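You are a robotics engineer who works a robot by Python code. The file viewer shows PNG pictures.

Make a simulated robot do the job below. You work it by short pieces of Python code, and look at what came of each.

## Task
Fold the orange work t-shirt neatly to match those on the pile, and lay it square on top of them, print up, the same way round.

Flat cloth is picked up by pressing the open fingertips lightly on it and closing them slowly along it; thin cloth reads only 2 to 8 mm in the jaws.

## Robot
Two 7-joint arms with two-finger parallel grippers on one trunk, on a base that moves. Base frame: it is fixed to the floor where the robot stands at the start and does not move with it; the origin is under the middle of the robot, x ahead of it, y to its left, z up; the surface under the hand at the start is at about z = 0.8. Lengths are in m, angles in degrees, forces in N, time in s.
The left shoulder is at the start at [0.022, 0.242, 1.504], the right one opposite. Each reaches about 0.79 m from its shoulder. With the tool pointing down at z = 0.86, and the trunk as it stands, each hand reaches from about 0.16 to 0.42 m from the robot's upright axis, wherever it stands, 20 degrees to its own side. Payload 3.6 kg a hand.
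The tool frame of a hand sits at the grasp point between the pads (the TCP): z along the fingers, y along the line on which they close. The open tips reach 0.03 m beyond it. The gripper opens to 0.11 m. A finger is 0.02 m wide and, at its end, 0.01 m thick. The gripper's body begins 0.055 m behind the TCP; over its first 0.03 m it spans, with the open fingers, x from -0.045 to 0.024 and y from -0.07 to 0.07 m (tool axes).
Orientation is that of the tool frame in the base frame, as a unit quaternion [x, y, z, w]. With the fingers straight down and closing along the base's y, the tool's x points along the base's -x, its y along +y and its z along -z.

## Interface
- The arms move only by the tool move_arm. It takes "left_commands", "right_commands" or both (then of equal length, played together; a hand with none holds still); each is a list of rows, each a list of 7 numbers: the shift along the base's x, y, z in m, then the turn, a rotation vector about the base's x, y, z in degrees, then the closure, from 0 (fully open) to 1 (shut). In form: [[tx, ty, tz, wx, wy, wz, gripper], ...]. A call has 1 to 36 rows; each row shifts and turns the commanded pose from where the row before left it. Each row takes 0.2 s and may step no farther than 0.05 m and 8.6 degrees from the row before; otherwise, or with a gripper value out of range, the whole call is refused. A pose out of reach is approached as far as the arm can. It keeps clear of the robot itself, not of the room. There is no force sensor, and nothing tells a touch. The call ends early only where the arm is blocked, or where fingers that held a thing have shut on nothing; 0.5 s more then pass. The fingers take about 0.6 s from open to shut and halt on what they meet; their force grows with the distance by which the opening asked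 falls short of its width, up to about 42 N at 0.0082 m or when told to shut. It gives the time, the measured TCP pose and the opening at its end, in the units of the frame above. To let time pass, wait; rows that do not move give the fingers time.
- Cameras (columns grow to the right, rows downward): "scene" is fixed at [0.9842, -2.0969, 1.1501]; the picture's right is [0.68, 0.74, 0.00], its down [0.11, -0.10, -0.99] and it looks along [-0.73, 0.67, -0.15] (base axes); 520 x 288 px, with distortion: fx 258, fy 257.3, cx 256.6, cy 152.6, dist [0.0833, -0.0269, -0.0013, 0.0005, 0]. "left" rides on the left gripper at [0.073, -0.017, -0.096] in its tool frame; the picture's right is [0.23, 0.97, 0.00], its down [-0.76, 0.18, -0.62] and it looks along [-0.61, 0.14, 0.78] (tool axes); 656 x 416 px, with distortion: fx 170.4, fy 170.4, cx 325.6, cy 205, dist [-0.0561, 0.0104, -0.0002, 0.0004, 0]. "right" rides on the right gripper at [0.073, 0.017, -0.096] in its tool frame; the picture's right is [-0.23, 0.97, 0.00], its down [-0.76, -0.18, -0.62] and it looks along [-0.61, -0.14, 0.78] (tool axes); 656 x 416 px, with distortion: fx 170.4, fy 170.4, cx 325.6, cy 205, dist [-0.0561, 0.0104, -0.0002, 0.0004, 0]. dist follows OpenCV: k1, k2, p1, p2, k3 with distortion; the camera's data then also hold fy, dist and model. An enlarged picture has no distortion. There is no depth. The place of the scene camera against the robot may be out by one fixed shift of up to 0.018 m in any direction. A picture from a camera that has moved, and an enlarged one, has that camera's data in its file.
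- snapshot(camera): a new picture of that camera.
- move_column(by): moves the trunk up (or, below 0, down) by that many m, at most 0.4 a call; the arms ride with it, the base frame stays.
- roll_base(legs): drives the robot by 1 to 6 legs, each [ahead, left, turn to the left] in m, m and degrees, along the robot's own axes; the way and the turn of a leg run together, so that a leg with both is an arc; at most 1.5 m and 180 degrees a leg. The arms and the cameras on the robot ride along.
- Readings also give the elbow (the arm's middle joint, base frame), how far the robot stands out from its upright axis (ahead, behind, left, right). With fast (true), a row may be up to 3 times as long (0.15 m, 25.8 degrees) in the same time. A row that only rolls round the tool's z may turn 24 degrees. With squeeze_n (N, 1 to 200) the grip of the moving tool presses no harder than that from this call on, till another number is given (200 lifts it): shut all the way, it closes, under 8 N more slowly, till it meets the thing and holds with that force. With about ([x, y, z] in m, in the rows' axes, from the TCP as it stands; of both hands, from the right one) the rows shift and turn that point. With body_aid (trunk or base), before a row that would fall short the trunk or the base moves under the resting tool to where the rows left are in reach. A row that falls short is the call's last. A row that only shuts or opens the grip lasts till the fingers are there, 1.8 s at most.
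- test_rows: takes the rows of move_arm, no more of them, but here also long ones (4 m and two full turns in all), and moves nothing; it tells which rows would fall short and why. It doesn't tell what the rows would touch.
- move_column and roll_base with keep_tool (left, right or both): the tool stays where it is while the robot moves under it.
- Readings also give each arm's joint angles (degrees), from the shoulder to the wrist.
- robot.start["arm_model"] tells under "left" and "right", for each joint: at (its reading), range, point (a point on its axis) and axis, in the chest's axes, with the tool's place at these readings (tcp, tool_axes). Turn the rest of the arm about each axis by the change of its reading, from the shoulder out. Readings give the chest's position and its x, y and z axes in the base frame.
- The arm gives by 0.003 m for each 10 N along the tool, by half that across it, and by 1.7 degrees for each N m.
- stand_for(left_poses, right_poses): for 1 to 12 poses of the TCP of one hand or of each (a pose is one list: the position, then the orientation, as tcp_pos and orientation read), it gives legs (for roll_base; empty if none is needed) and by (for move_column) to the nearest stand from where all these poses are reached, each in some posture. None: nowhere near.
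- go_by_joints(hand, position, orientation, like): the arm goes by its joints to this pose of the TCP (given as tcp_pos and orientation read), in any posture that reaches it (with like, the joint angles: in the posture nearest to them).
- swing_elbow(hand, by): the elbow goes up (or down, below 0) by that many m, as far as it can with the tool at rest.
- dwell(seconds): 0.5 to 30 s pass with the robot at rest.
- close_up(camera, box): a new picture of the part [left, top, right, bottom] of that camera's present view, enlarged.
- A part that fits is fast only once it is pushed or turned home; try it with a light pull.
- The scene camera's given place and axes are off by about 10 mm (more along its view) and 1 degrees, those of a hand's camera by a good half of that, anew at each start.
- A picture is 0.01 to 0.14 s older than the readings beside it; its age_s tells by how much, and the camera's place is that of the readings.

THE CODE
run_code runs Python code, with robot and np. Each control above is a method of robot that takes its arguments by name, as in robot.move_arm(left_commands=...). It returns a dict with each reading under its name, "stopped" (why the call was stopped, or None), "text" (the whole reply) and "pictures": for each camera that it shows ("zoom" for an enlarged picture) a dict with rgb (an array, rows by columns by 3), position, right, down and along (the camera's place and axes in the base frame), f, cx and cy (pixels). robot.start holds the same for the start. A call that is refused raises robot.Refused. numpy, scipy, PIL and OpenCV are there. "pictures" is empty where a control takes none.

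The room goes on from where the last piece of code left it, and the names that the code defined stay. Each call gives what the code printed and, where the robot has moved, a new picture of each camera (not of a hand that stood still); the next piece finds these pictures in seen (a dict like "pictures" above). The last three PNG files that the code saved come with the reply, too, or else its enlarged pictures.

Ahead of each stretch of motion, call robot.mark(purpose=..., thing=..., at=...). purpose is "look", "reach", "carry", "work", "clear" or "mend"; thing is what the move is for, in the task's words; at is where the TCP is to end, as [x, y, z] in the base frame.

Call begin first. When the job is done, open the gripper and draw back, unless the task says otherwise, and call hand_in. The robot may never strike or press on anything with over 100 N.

Request:
begin()

```text
The code runs in /workdir/runs/start0.
time_s: 0.0
left_tcp_pos: [0.3634, 0.1908, 1.0766]
left_orientation: [-0.001, 1.0, -0.004, -0.002]
left_grip_width: 0.1102
left_joint angles: [6.5, -3.1, -6.3, 103.1, 53.4, -141.8, 61.4]
left_elbow: [0.0841, 0.2218, 1.197]
right_tcp_pos: [0.4418, -0.182, 1.1426]
right_orientation: [0.002, 1.0, -0.003, 0.002]
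right_grip_width: 0.1102
right_joint angles: [49.1, 32.7, -62.4, 92.8, 93.9, -114.7, 88.7]
right_elbow: [0.2391, -0.3881, 1.3319]
trunk travel left (down, up): [-0.617, 0.146]
robot x, y, heading: [0.0015, -0.0024, 0.0]
stands out: [0.49, 0.29, 0.3, 0.46]
chest position: [0.0026, -0.0002, 1.504]
chest axes: [[1.0, 0.0, -0.0056], [0.0, 1.0, 0.0], [0.0056, 0.0, 1.0]]
at 0 s; pictures: scene, right, left
```

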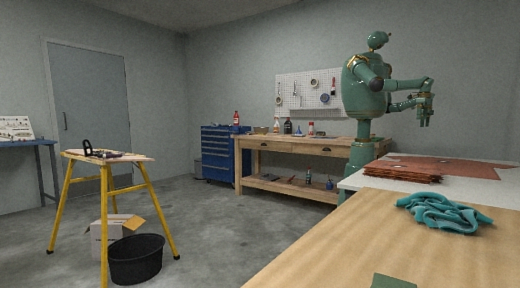

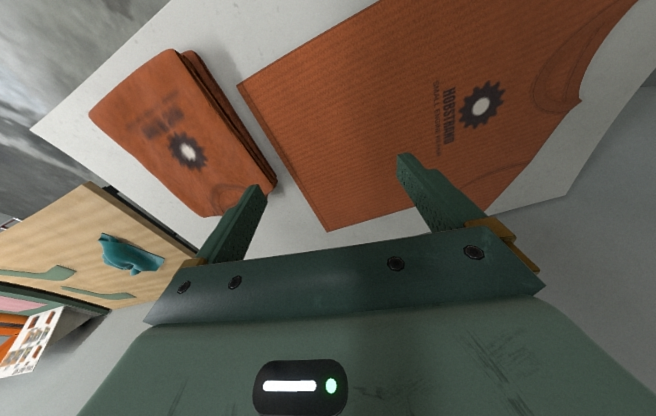

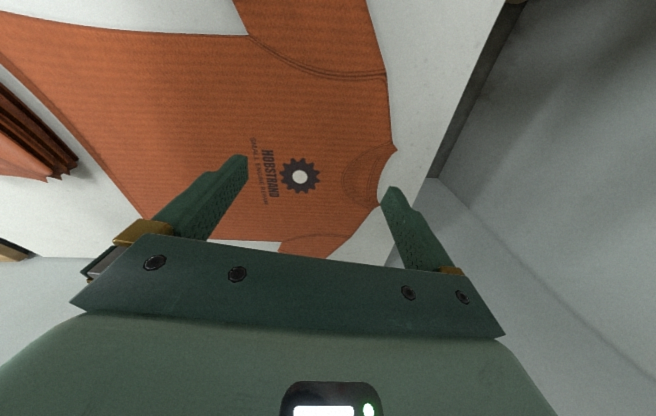

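```python
import json
from PIL import Image
s=robot.start
print(s.keys())
for k,v in s['pictures'].items():
    print(k,{a:(b if a!='rgb' else b.shape) for a,b in v.items()})
print(s['arm_model'])
r=robot.close_up(camera='scene',box=[330,130,520,235])
Image.fromarray(r['pictures']['zoom']['rgb']).save('a.png')
print({a:(b if a!='rgb' else b.shape) for a,b in r['pictures']['zoom'].items()})
Image.fromarray(s['pictures']['right']['rgb']).resize((1312,832),Image.LANCZOS).save('b.png')
Image.fromarray(s['pictures']['left']['rgb']).resize((1312,832),Image.LANCZOS).save('c.png')
```

```text
dict_keys(['stopped', 'text', 'time_s', 'left_tcp_pos', 'left_orientation', 'left_grip_width', 'left_joint angles', 'left_elbow', 'right_tcp_pos', 'right_orientation', 'right_grip_width', 'right_joint angles', 'right_elbow', 'trunk travel left (down, up)', 'robot x, y, heading', 'stands out', 'chest position', 'chest axes', 'pictures', 'arm_model'])
scene {'position': array([ 0.9842, -2.0969,  1.1501]), 'right': array([0.6763, 0.7366, 0.    ]), 'down': array([ 0.1114, -0.1023, -0.9885]), 'along': array([-0.7281,  0.6686, -0.1513]), 'f': 258.0, 'cx': 256.6, 'cy': 152.6, 'fy': 257.3, 'dist': array([ 0.0833, -0.0269, -0.0013,  0.0005,  0.    ]), 'model': 'radial', 'age_s': 0.089, 'rgb': (288, 520, 3)}
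right {'position': array([ 0.3694, -0.1643,  1.2388]), 'right': array([ 0.2293,  0.9733, -0.0047]), 'down': array([ 0.7584, -0.1757,  0.6277]), 'along': array([ 0.6101, -0.1475, -0.7785]), 'f': 170.4, 'cx': 325.6, 'cy': 205.0, 'fy': 170.4, 'dist': array([-0.0561,  0.0104, -0.0002,  0.0004,  0.    ]), 'model': 'radial', 'age_s': 0.042, 'rgb': (416, 656, 3)}
left {'position': array([0.2919, 0.1746, 1.1713]), 'right': array([-0.2308,  0.973 , -0.0064]), 'down': array([0.7636, 0.1851, 0.6185]), 'along': array([ 0.6031,  0.1379, -0.7858]), 'f': 170.4, 'cx': 325.6, 'cy': 205.0, 'fy': 170.4, 'dist': array([-0.0561,  0.0104, -0.0002,  0.0004,  0.    ]), 'model': 'radial', 'age_s': 0.039, 'rgb': (416, 656, 3)}
{'left': {'at': [6.51, -3.06, -6.3, 103.14, 53.37, -141.83, 61.41], 'range': [[-66.0, 170.0], [-23.0, 147.0], [-147.0, 147.0], [2.0, 144.0], [-164.0, 164.0], [-164.0, 164.0], [-172.0, 172.0]], 'point': [[0.0195, 0.1738, 0.0002], [0.0195, 0.2418, 0.0002], [0.0301, 0.2368, -0.0926], [0.0837, 0.2219, -0.3058], [0.1796, 0.2109, -0.3017], [0.3628, 0.1924, -0.2349], [0.3629, 0.192, -0.2899]], 'axis': [[0.0, -1.0, 0.0], [0.9935, 0.0, 0.1137], [-0.1136, 0.0535, 0.9921], [-0.115, -0.9925, 0.0404], [-0.9352, 0.0945, -0.3413], [-0.76, -0.412, 0.5027], [-0.0013, 0.0085, 1.0]], 'slides': [False, False, False, False, False, False, False], 'tcp': [0.363, 0.1908, -0.4249], 'tool_axes': [[-1.0, -0.0026, -0.0013], [-0.0026, 1.0, -0.0085], [0.0013, -0.0085, -1.0]]}, 'right': {'at': [49.06, 32.65, -62.39, 92.82, 93.88, -114.67, 88.75], 'range': [[-66.0, 170.0], [-23.0, 147.0], [-147.0, 147.0], [2.0, 144.0], [-164.0, 164.0], [-164.0, 164.0], [-172.0, 172.0]], 'point': [[0.0195, -0.1736, 0.0003], [0.0195, -0.2416, 0.0003], [0.079, -0.2921, -0.0513], [0.2374, -0.3882, -0.1707], [0.3152, -0.3318,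 -0.1808], [0.4391, -0.1806, -0.1683], [0.4396, -0.181, -0.2233]], 'axis': [[0.0, -1.0, 0.0], [-0.655, 0.0, -0.7556], [0.6362, -0.5396, -0.5514], [0.3915, -0.3901, 0.8334], [0.6327, 0.7717, 0.064], [0.8707, -0.025, -0.4911], [0.0102, -0.0068, -0.9999]], 'slides': [False, False, False, False, False, False, False], 'tcp': [0.441, -0.1819, -0.3583], 'tool_axes': [[-0.9999, 0.0031, -0.0102], [0.0031, 1.0, -0.0068], [0.0102, -0.0068, -0.9999]]}}
{'position': array([ 0.9842, -2.0969,  1.1501]), 'right': array([0.6763, 0.7366, 0.    ]), 'down': array([ 0.1114, -0.1023, -0.9885]), 'along': array([-0.7281,  0.6686, -0.1513]), 'f': 716.8, 'cx': -187.2, 'cy': 62.3, 'age_s': 0.089, 'rgb': (289, 520, 3)}
at 0 s; pictures: a.png, b.png, c.png
```

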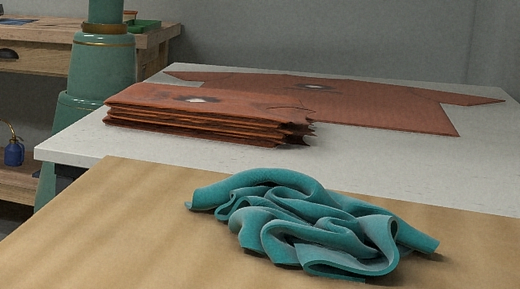

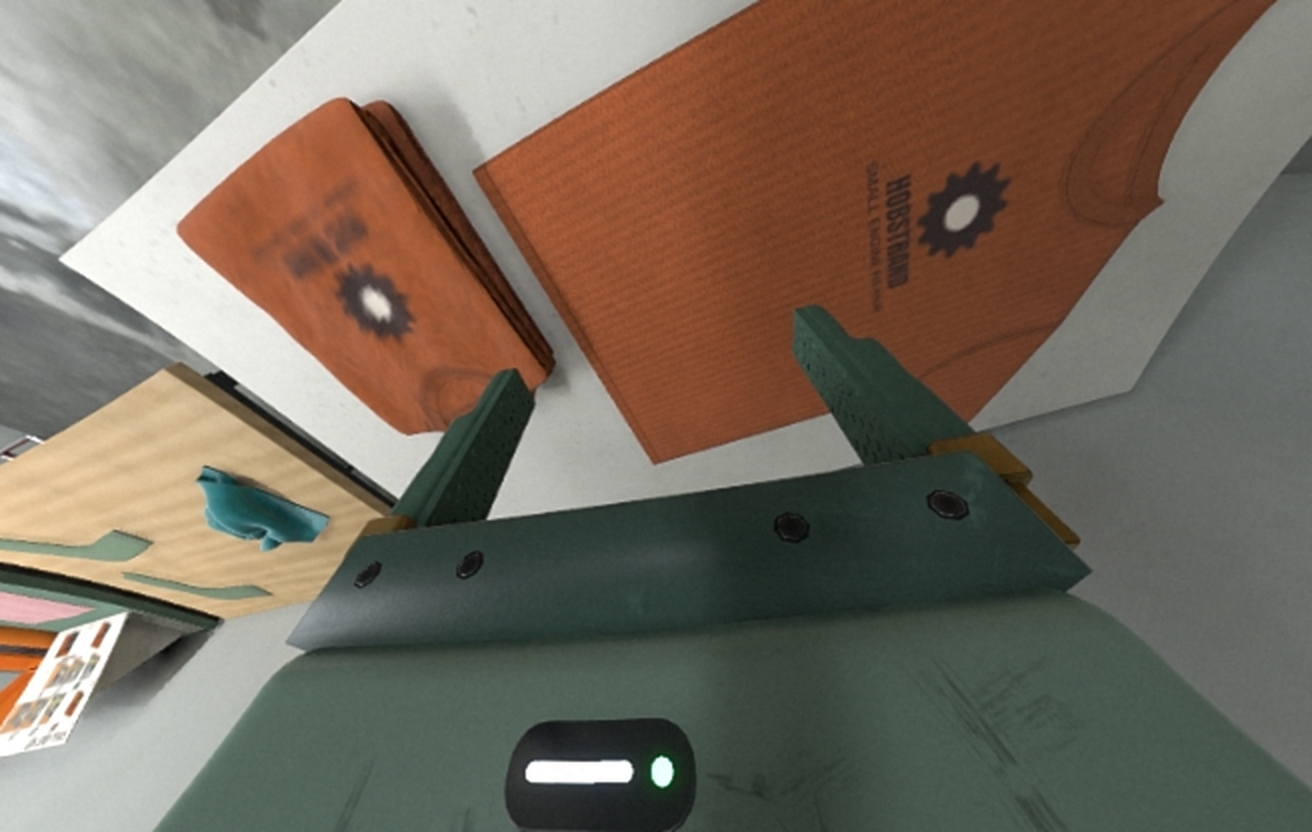

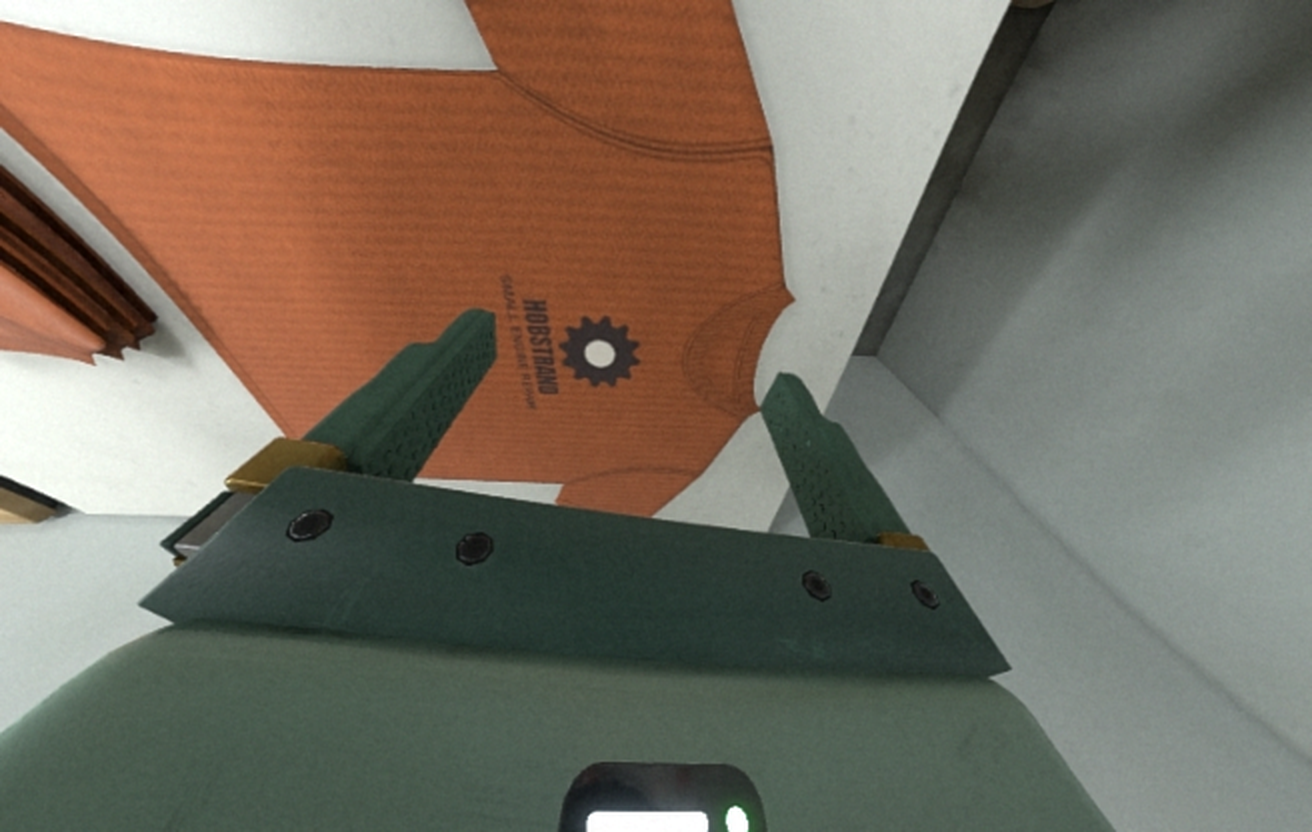

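```python
import cv2
from PIL import ImageDraw
def K(p): return np.array([[p['f'],0,p['cx']],[0,p.get('fy',p['f']),p['cy']],[0,0,1.]])
def Rm(p): return np.array([p['right'],p['down'],p['along']],float)
def D(p): return np.array(p.get('dist',np.zeros(5)),float)
def ray(p,u,v):
    x=cv2.undistortPointsIter(np.array([[[u,v]]],float),K(p),D(p),None,None,(3,100,1e-9))[0,0]
    d=Rm(p).T@np.array([x[0],x[1],1]); return d/np.linalg.norm(d)
def hit(p,u,v,z=0.8):
    d=ray(p,u,v);o=np.array(p['position']); return o+d*(z-o[2])/d[2]
def proj(p,P):
    P=np.asarray(P,float);c=(P-p['position'])@Rm(p).T
    zz=np.maximum(c[...,2],1e-6);x=c[...,0]/zz;y=c[...,1]/zz;k=D(p);r2=x*x+y*y
    f=1+k[0]*r2+k[1]*r2**2+k[4]*r2**3
    xd=x*f+2*k[2]*x*y+k[3]*(r2+2*x*x);yd=y*f+k[2]*(r2+2*y*y)+2*k[3]*x*y
    u=p['f']*xd+p['cx'];v=p.get('fy',p['f'])*yd+p['cy']
    bad=(c[...,2]<0.01)|(r2>8)
    return np.where(bad,-1e3,u),np.where(bad,-1e3,v)
def tri(obs):
    A=np.zeros((3,3));b=np.zeros(3)
    for p,u,v in obs:
        d=ray(p,u,v);M=np.eye(3)-np.outer(d,d);A+=M;b+=M@p['position']
    X=np.linalg.solve(A,b)
    return X,[round(float(np.linalg.norm(np.cross(X-p['position'],ray(p,u,v)))),4) for p,u,v in obs]
def ortho(p,z=0.8,xr=(0.1,1.2),yr=(-0.85,0.55),res=0.001,grid=0.1,name=None):
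    xs=np.arange(xr[1],xr[0],-res);ys=np.arange(yr[1],yr[0],-res)
    X,Y=np.meshgrid(xs,ys,indexing='ij')
    u,v=proj(p,np.stack([X,Y,np.full_like(X,z)],-1))
    im=cv2.remap(np.ascontiguousarray(p['rgb']),u.astype('f4'),v.astype('f4'),cv2.INTER_CUBIC)
    im=Image.fromarray(im)
    if grid:
        d=ImageDraw.Draw(im,'RGBA')
        for x in np.arange(np.ceil(xr[0]/grid)*grid,xr[1],grid):
            r=(xr[1]-x)/res;d.line([0,r,im.width,r],fill=(0,255,255,90));d.text((2,r),'%.2f'%x,fill=(0,0,255,255))
        for y in np.arange(np.ceil(yr[0]/grid)*grid,yr[1],grid):
            c=(yr[1]-y)/res;d.line([c,0,c,im.height],fill=(0,255,255,90));d.text((c+2,2),'%.2f'%y,fill=(0,0,255,255))
    if name: im.save(name)
    return im
P0=s['pictures'];L0,R0,S0=P0['left'],P0['right'],P0['scene']
np.set_printoptions(precision=4,suppress=True)
print(tri([(L0,600/2-.25,354/2-.25),(R0,962/2-.25,212/2-.25)]))
print(tri([(L0,762/2-.25,410/2-.25),(R0,1164/2-.25,202/2-.25)]))
ortho(L0,name='a.png');ortho(R0,name='b.png');ortho(S0,name='c.png')
```

```text
(array([0.4988, 0.1587, 0.8161]), [0.0021, 0.0021])
(array([0.5386, 0.386 , 0.8083]), [0.0037, 0.0037])
at 0 s; pictures: a.png, b.png, c.png
```

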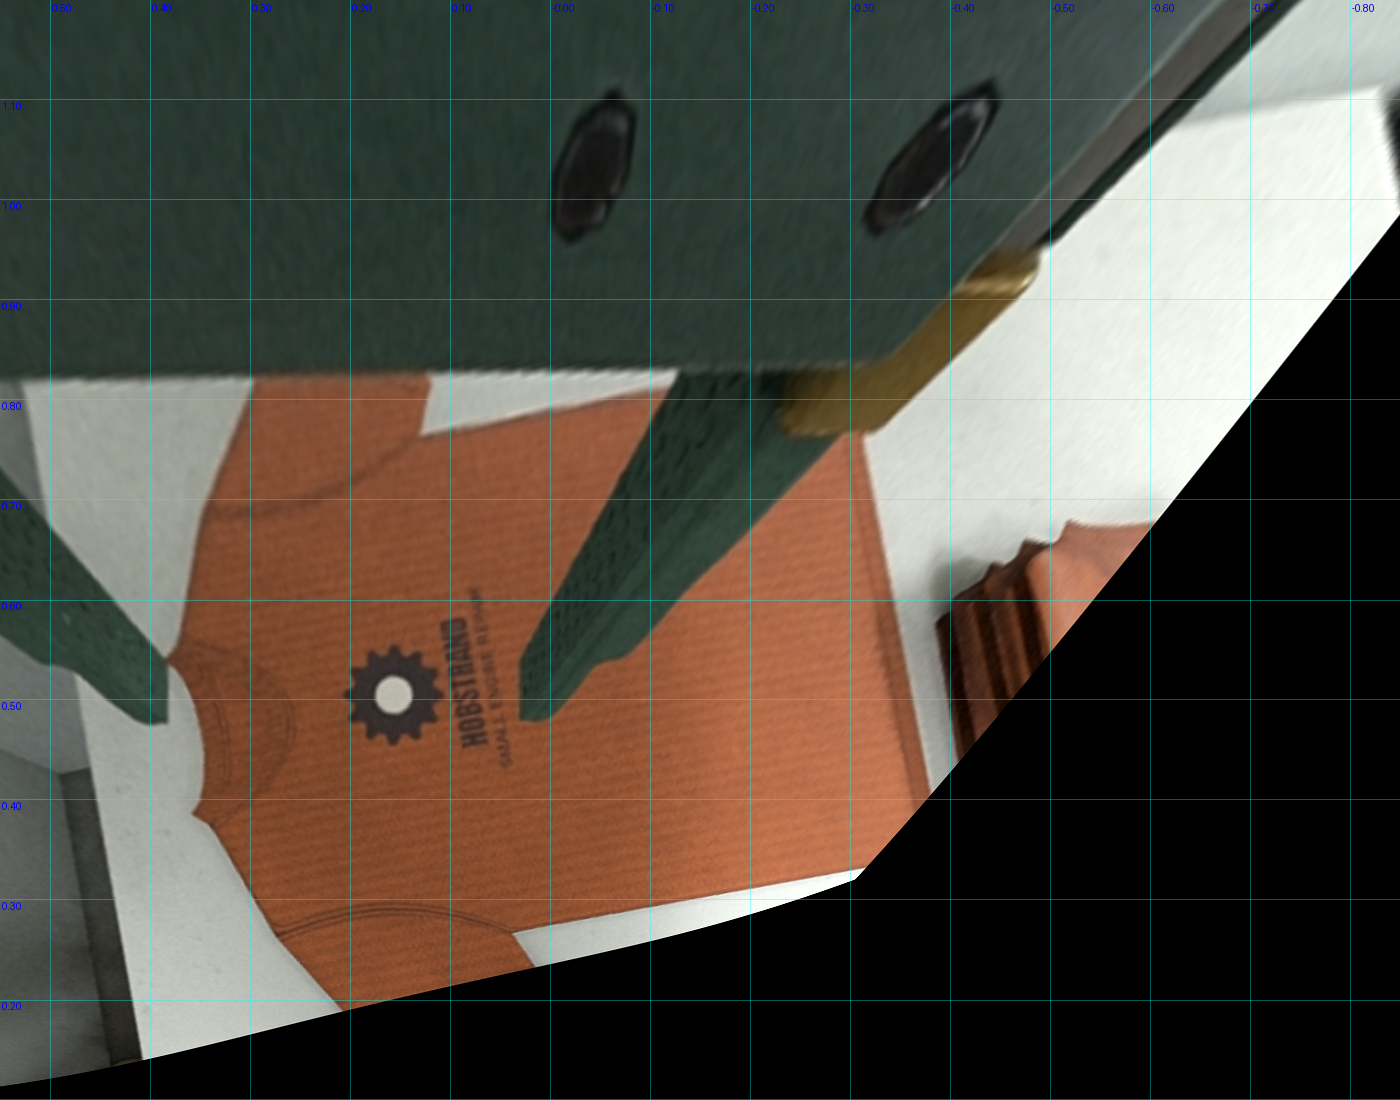

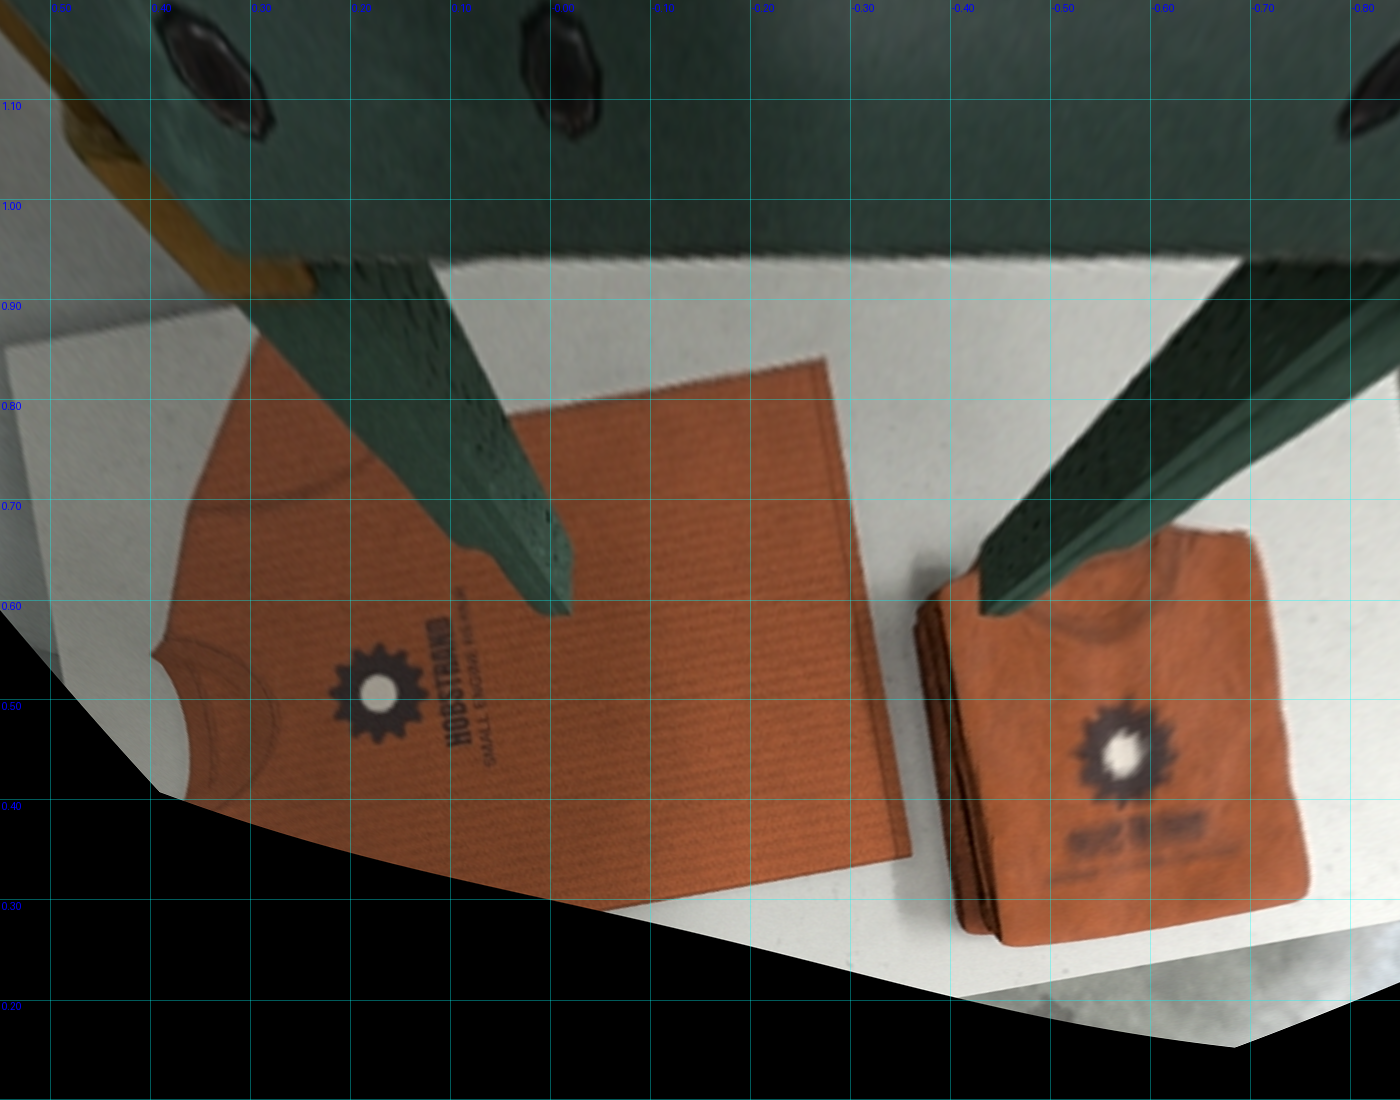

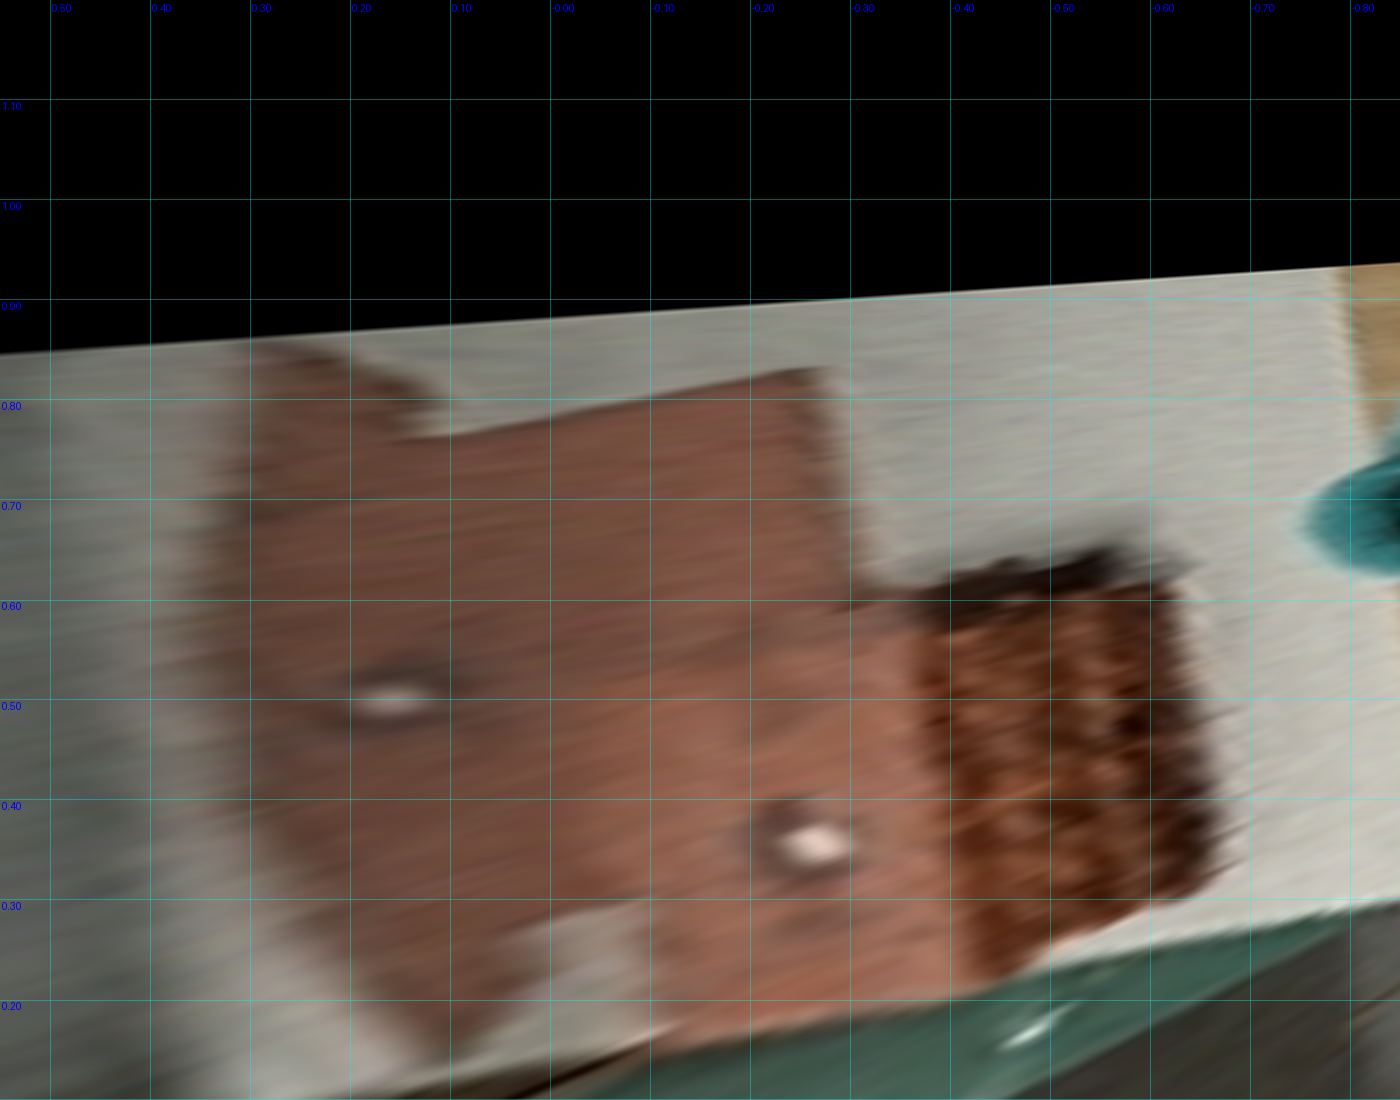

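```python
def cu(cam,box,name,scale=1,rot=0):
    r=robot.close_up(camera=cam,box=box);p=r['pictures']['zoom']
    im=Image.fromarray(p['rgb'])
    if scale!=1: im=im.resize((int(im.width*scale),int(im.height*scale)),Image.LANCZOS)
    if rot: im=im.rotate(rot,expand=True)
    im.save(name);return p
z1=cu('right',[0,295,100,385],'a.png',2)
z2=cu('right',[80,40,290,230],'b.png',2)
z3=cu('scene',[358,150,450,195],'c.png',2)
```

```text
at 0 s; pictures: a.png, b.png, c.png
```

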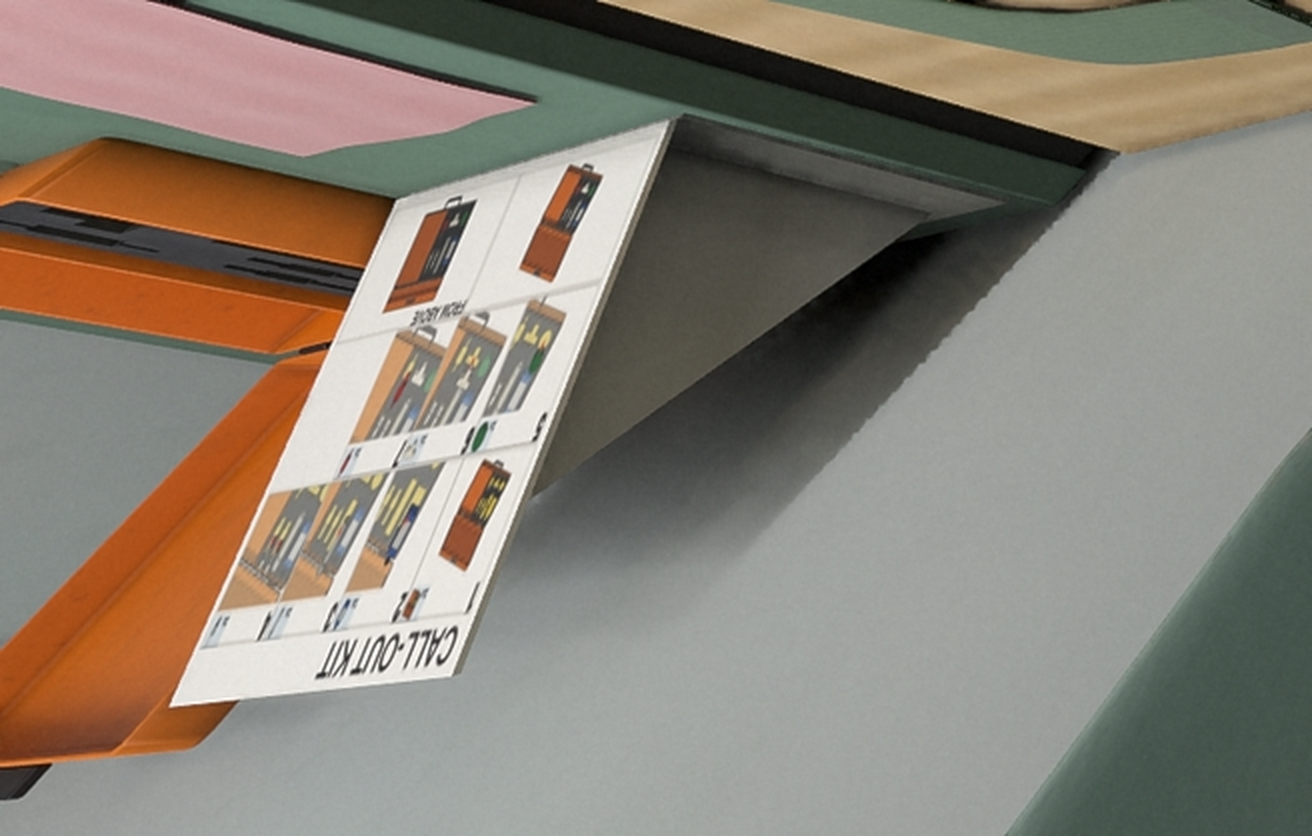

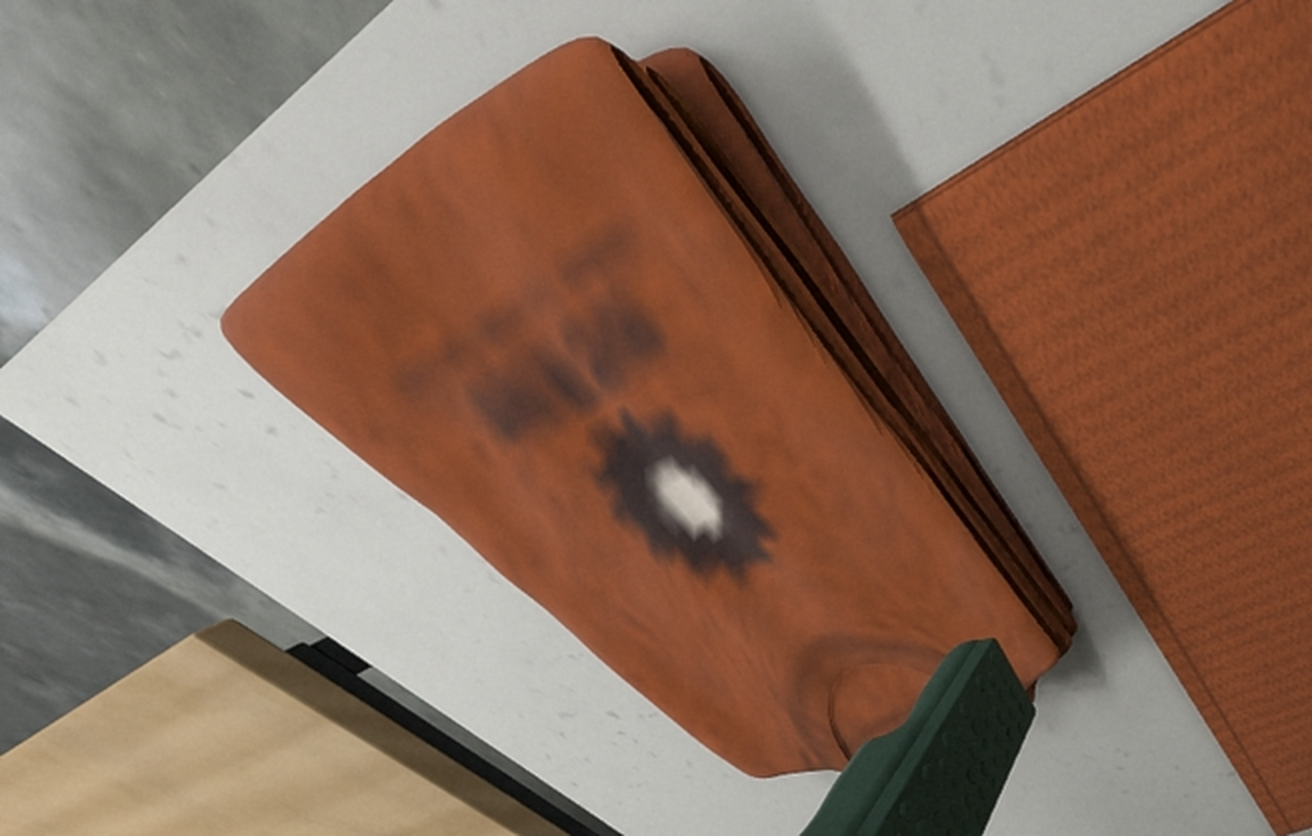

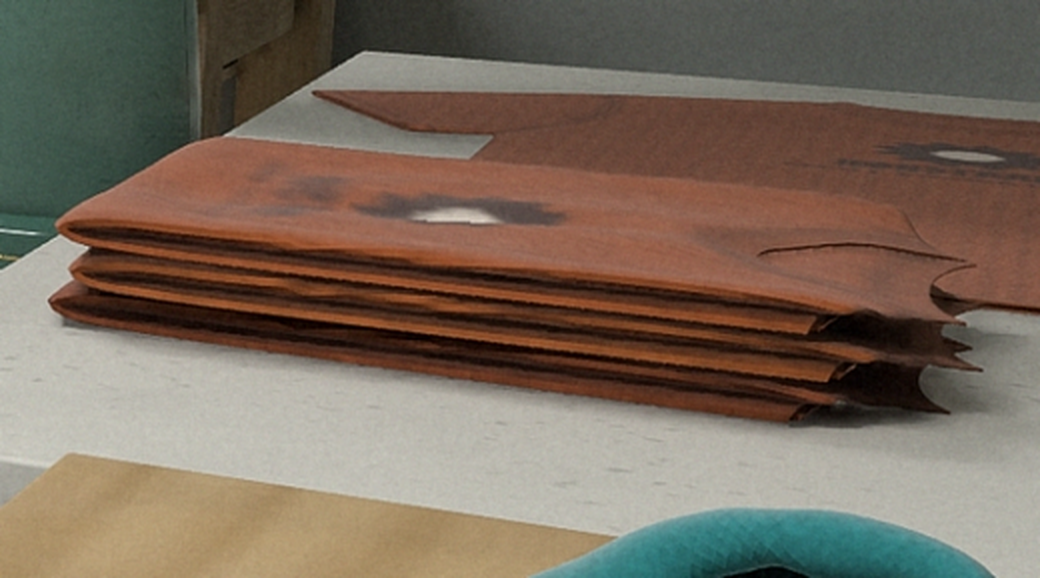

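```python
z4=cu('scene',[300,20,470,230],'a.png',3)
z5=cu('scene',[325,120,405,215],'b.png',3)
z6=cu('scene',[430,145,520,195],'c.png',2)
for z in (z4,z5,z6): print(z['rgb'].shape,z['f'],z['cx'],z['cy'])
```

```text
(289, 520, 3) 360.2 145.4 181.3
(289, 520, 3) 789.1 -65.1 99.2
(289, 520, 3) 1533.8 -980.6 43.2
at 0 s; pictures: a.png, b.png, c.png
```

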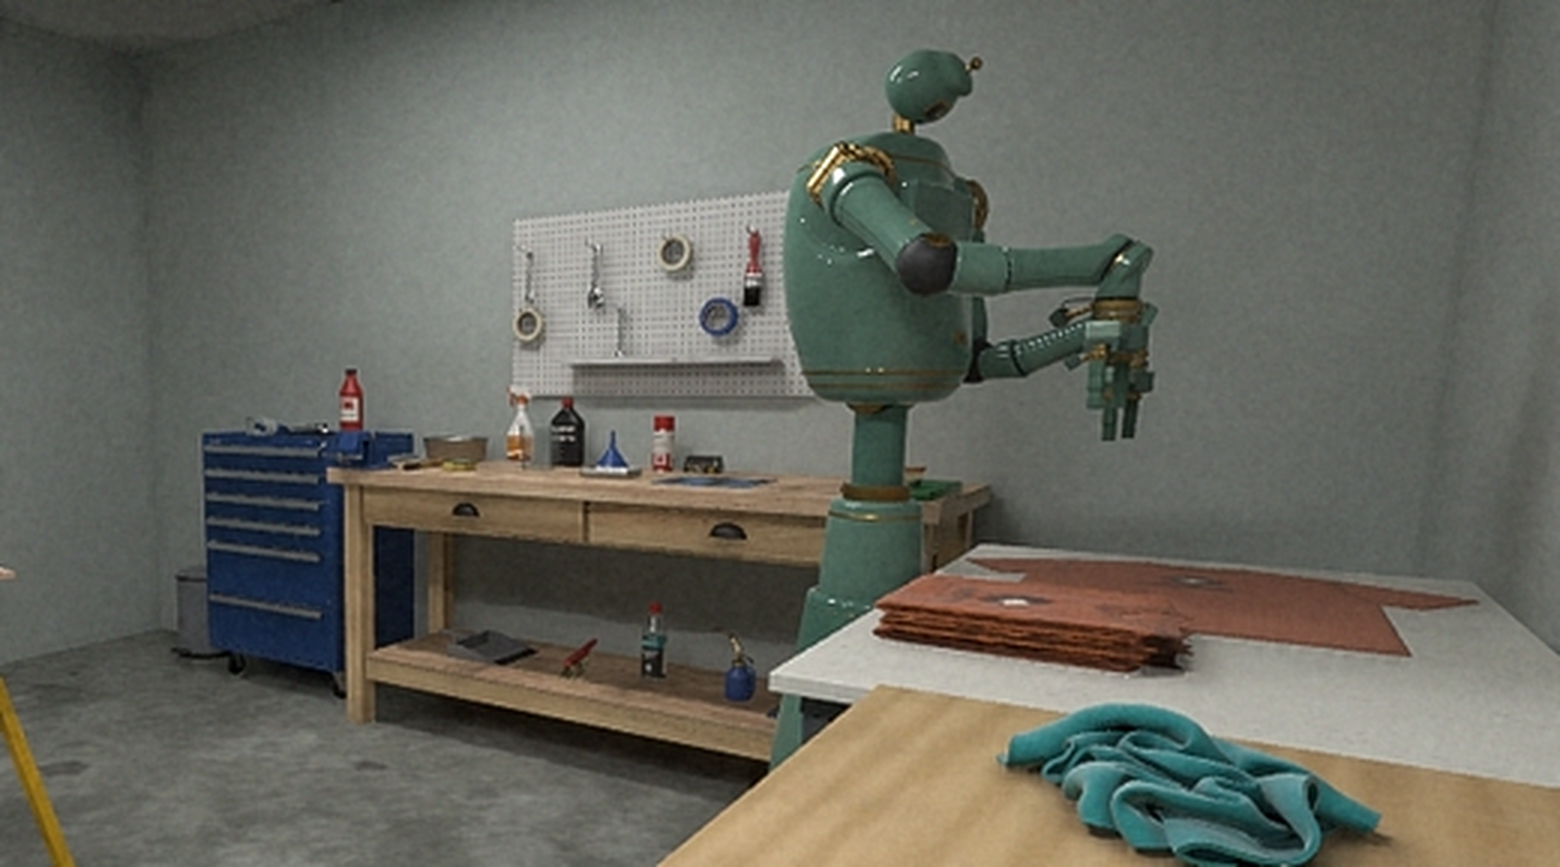

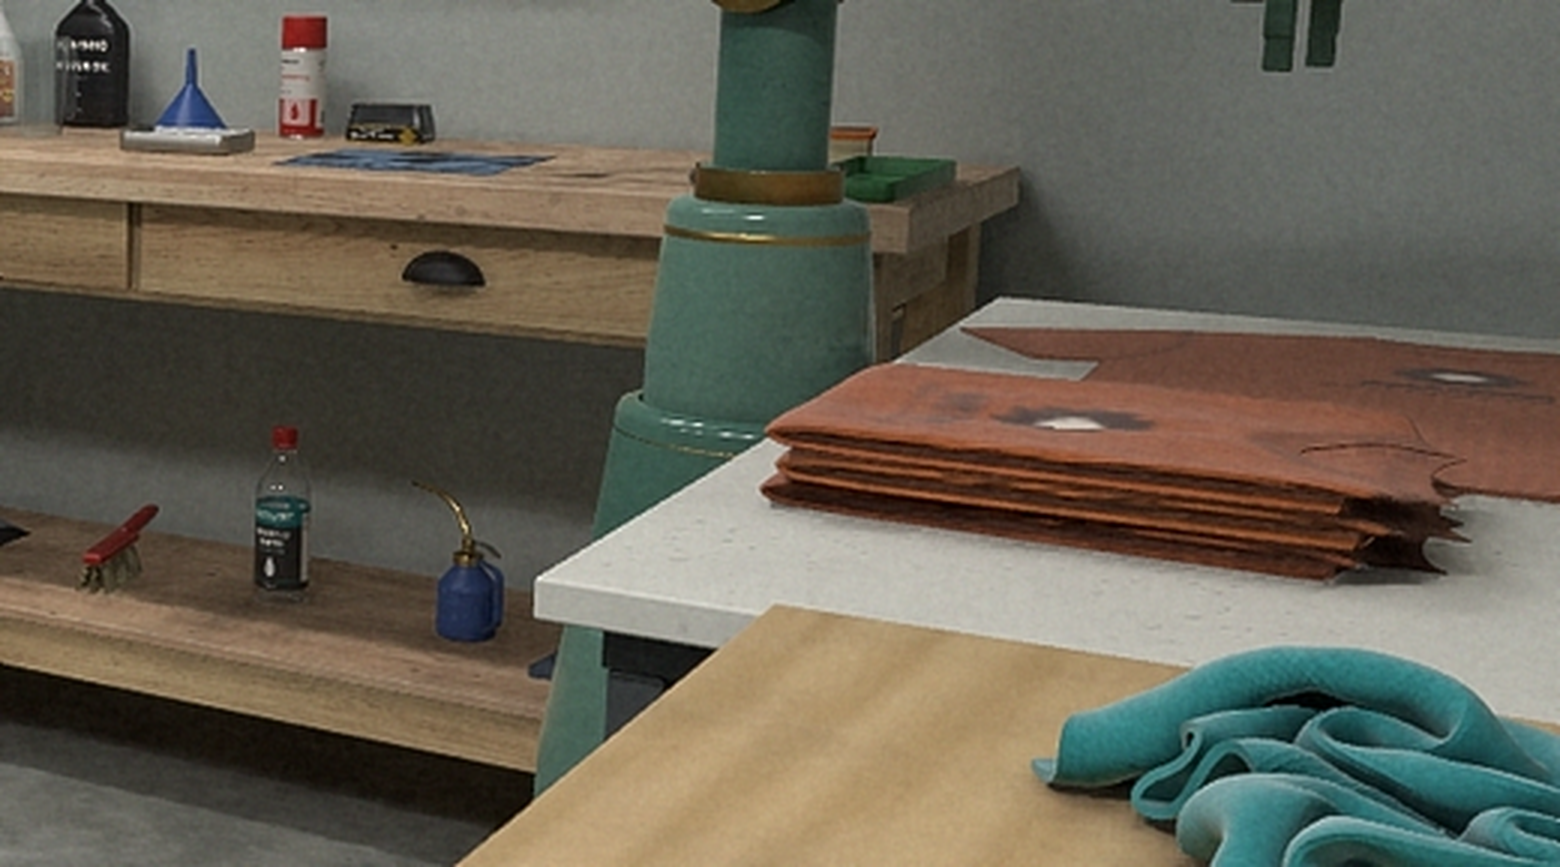

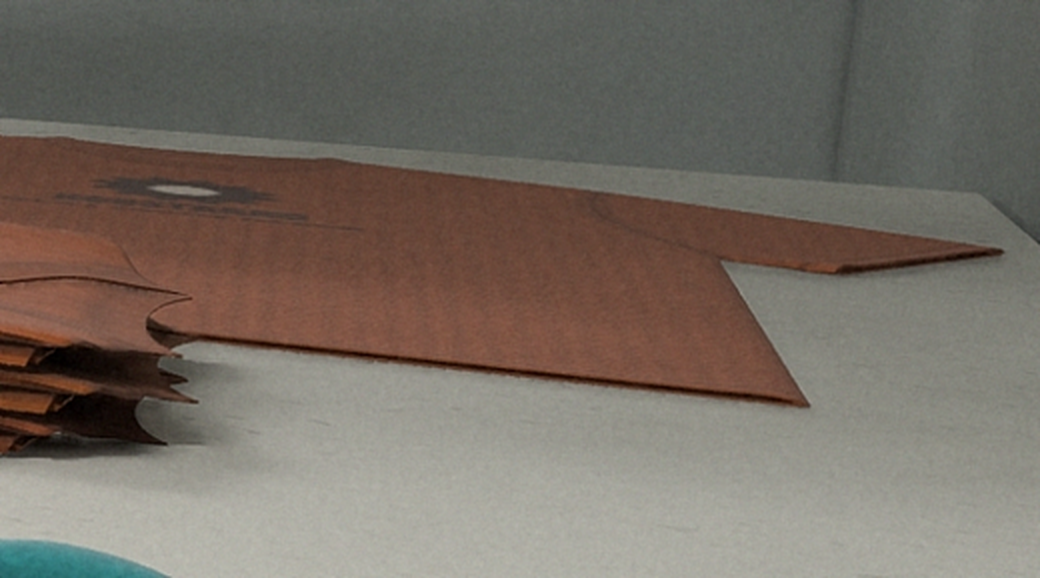

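```python
zl1=cu('left',[200,0,440,152],'a.png',2)
zl2=cu('left',[230,150,420,270],'b.png',2)
zr1=cu('right',[400,0,656,162],'c.png',2)
```

```text
at 0 s; pictures: a.png, b.png, c.png
```

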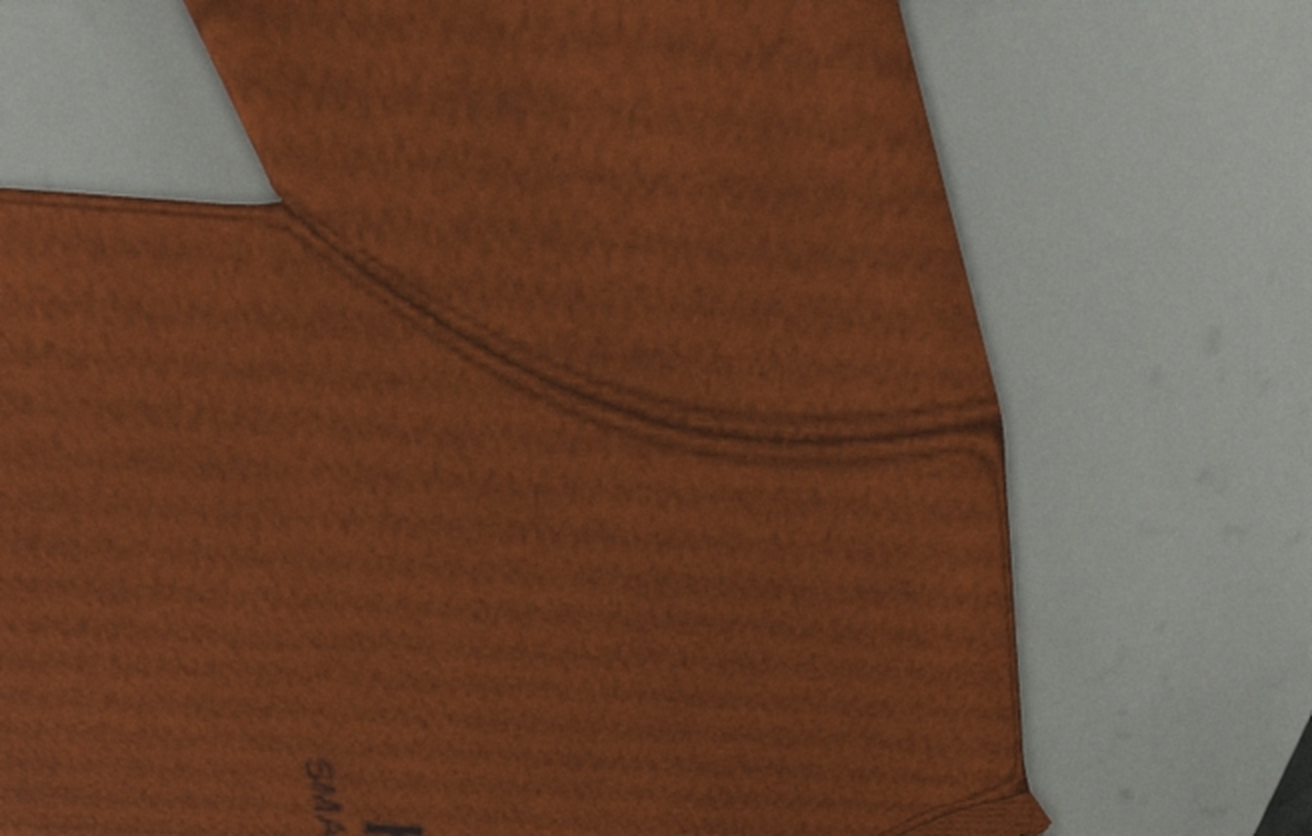

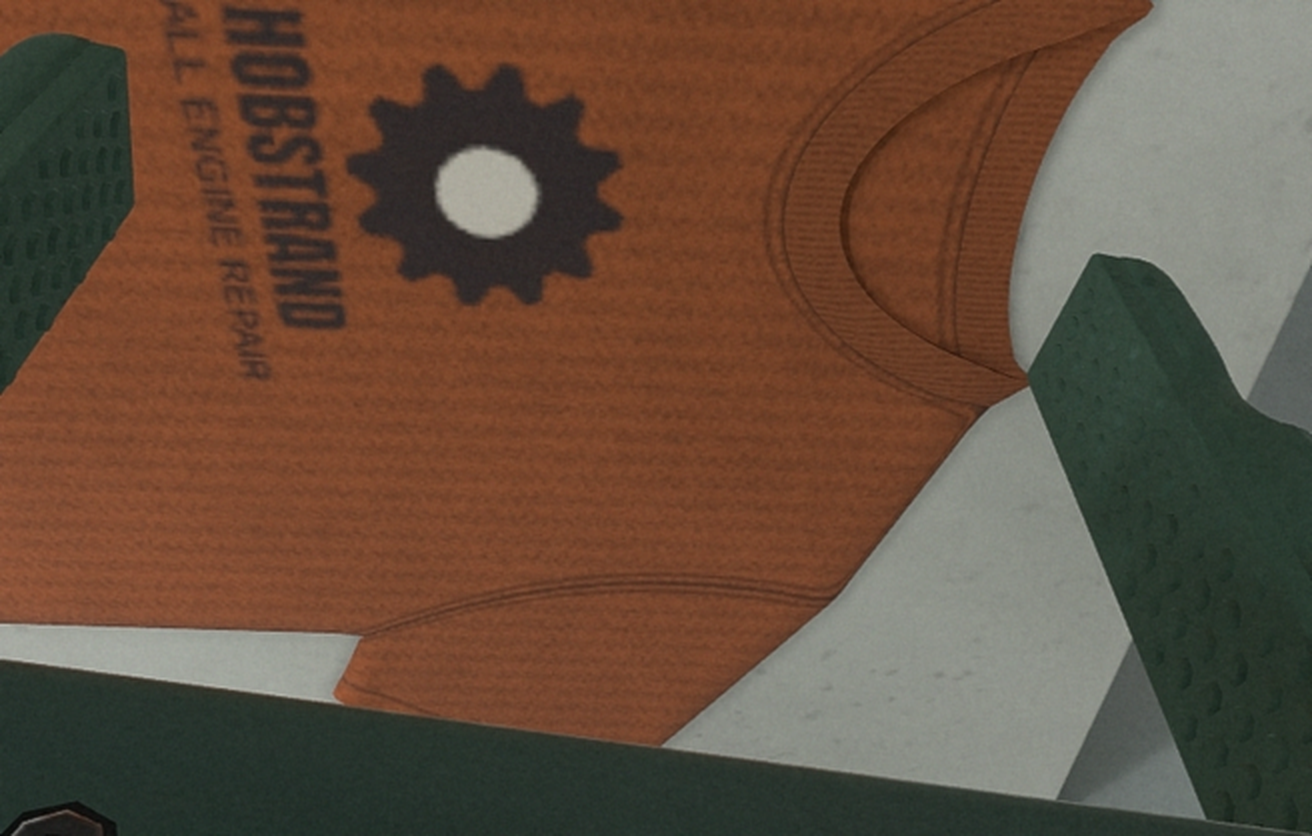

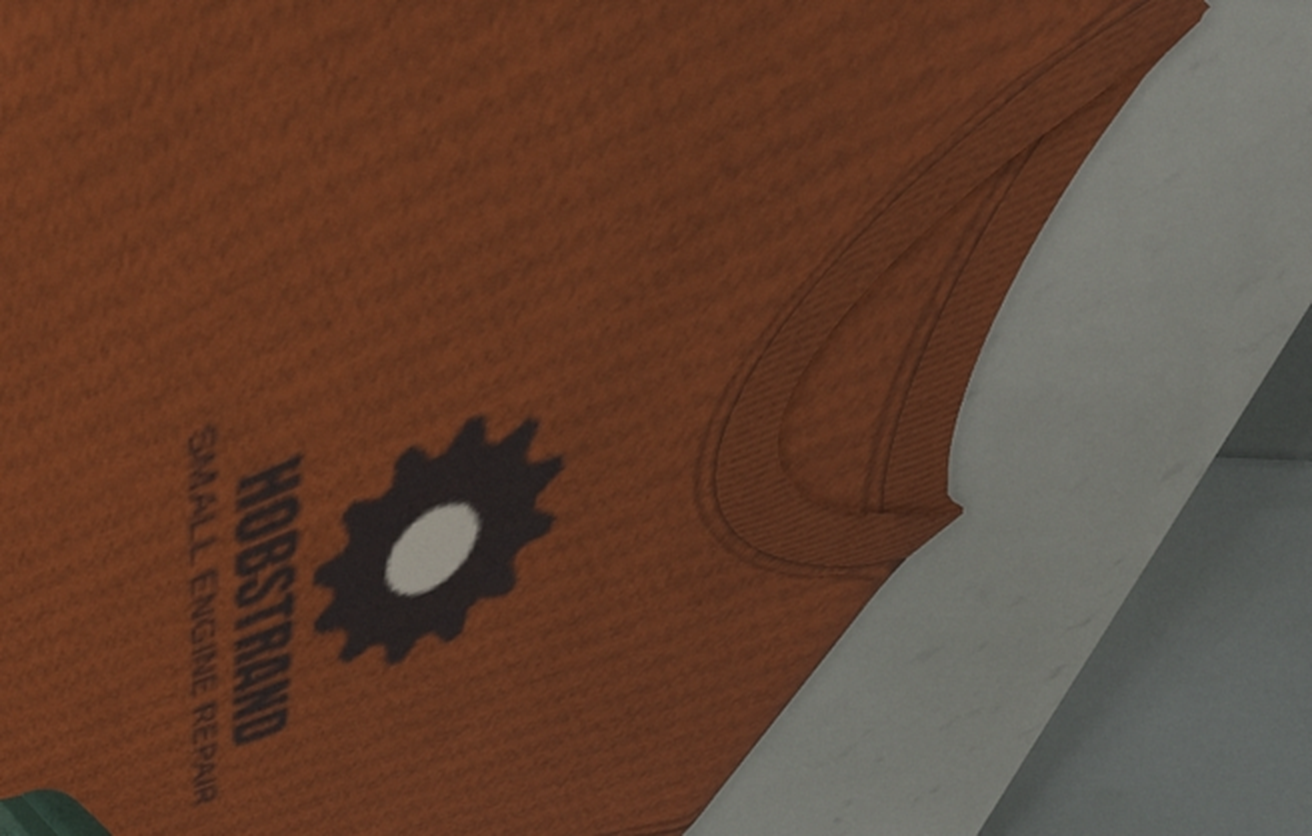

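```python
zr2=cu('right',[220,70,400,240],'a.png',2)
zl3=cu('left',[0,60,160,220],'b.png',2)
zr3=cu('right',[500,130,656,230],'c.png',2)
```

```text
at 0 s; pictures: a.png, b.png, c.png
```

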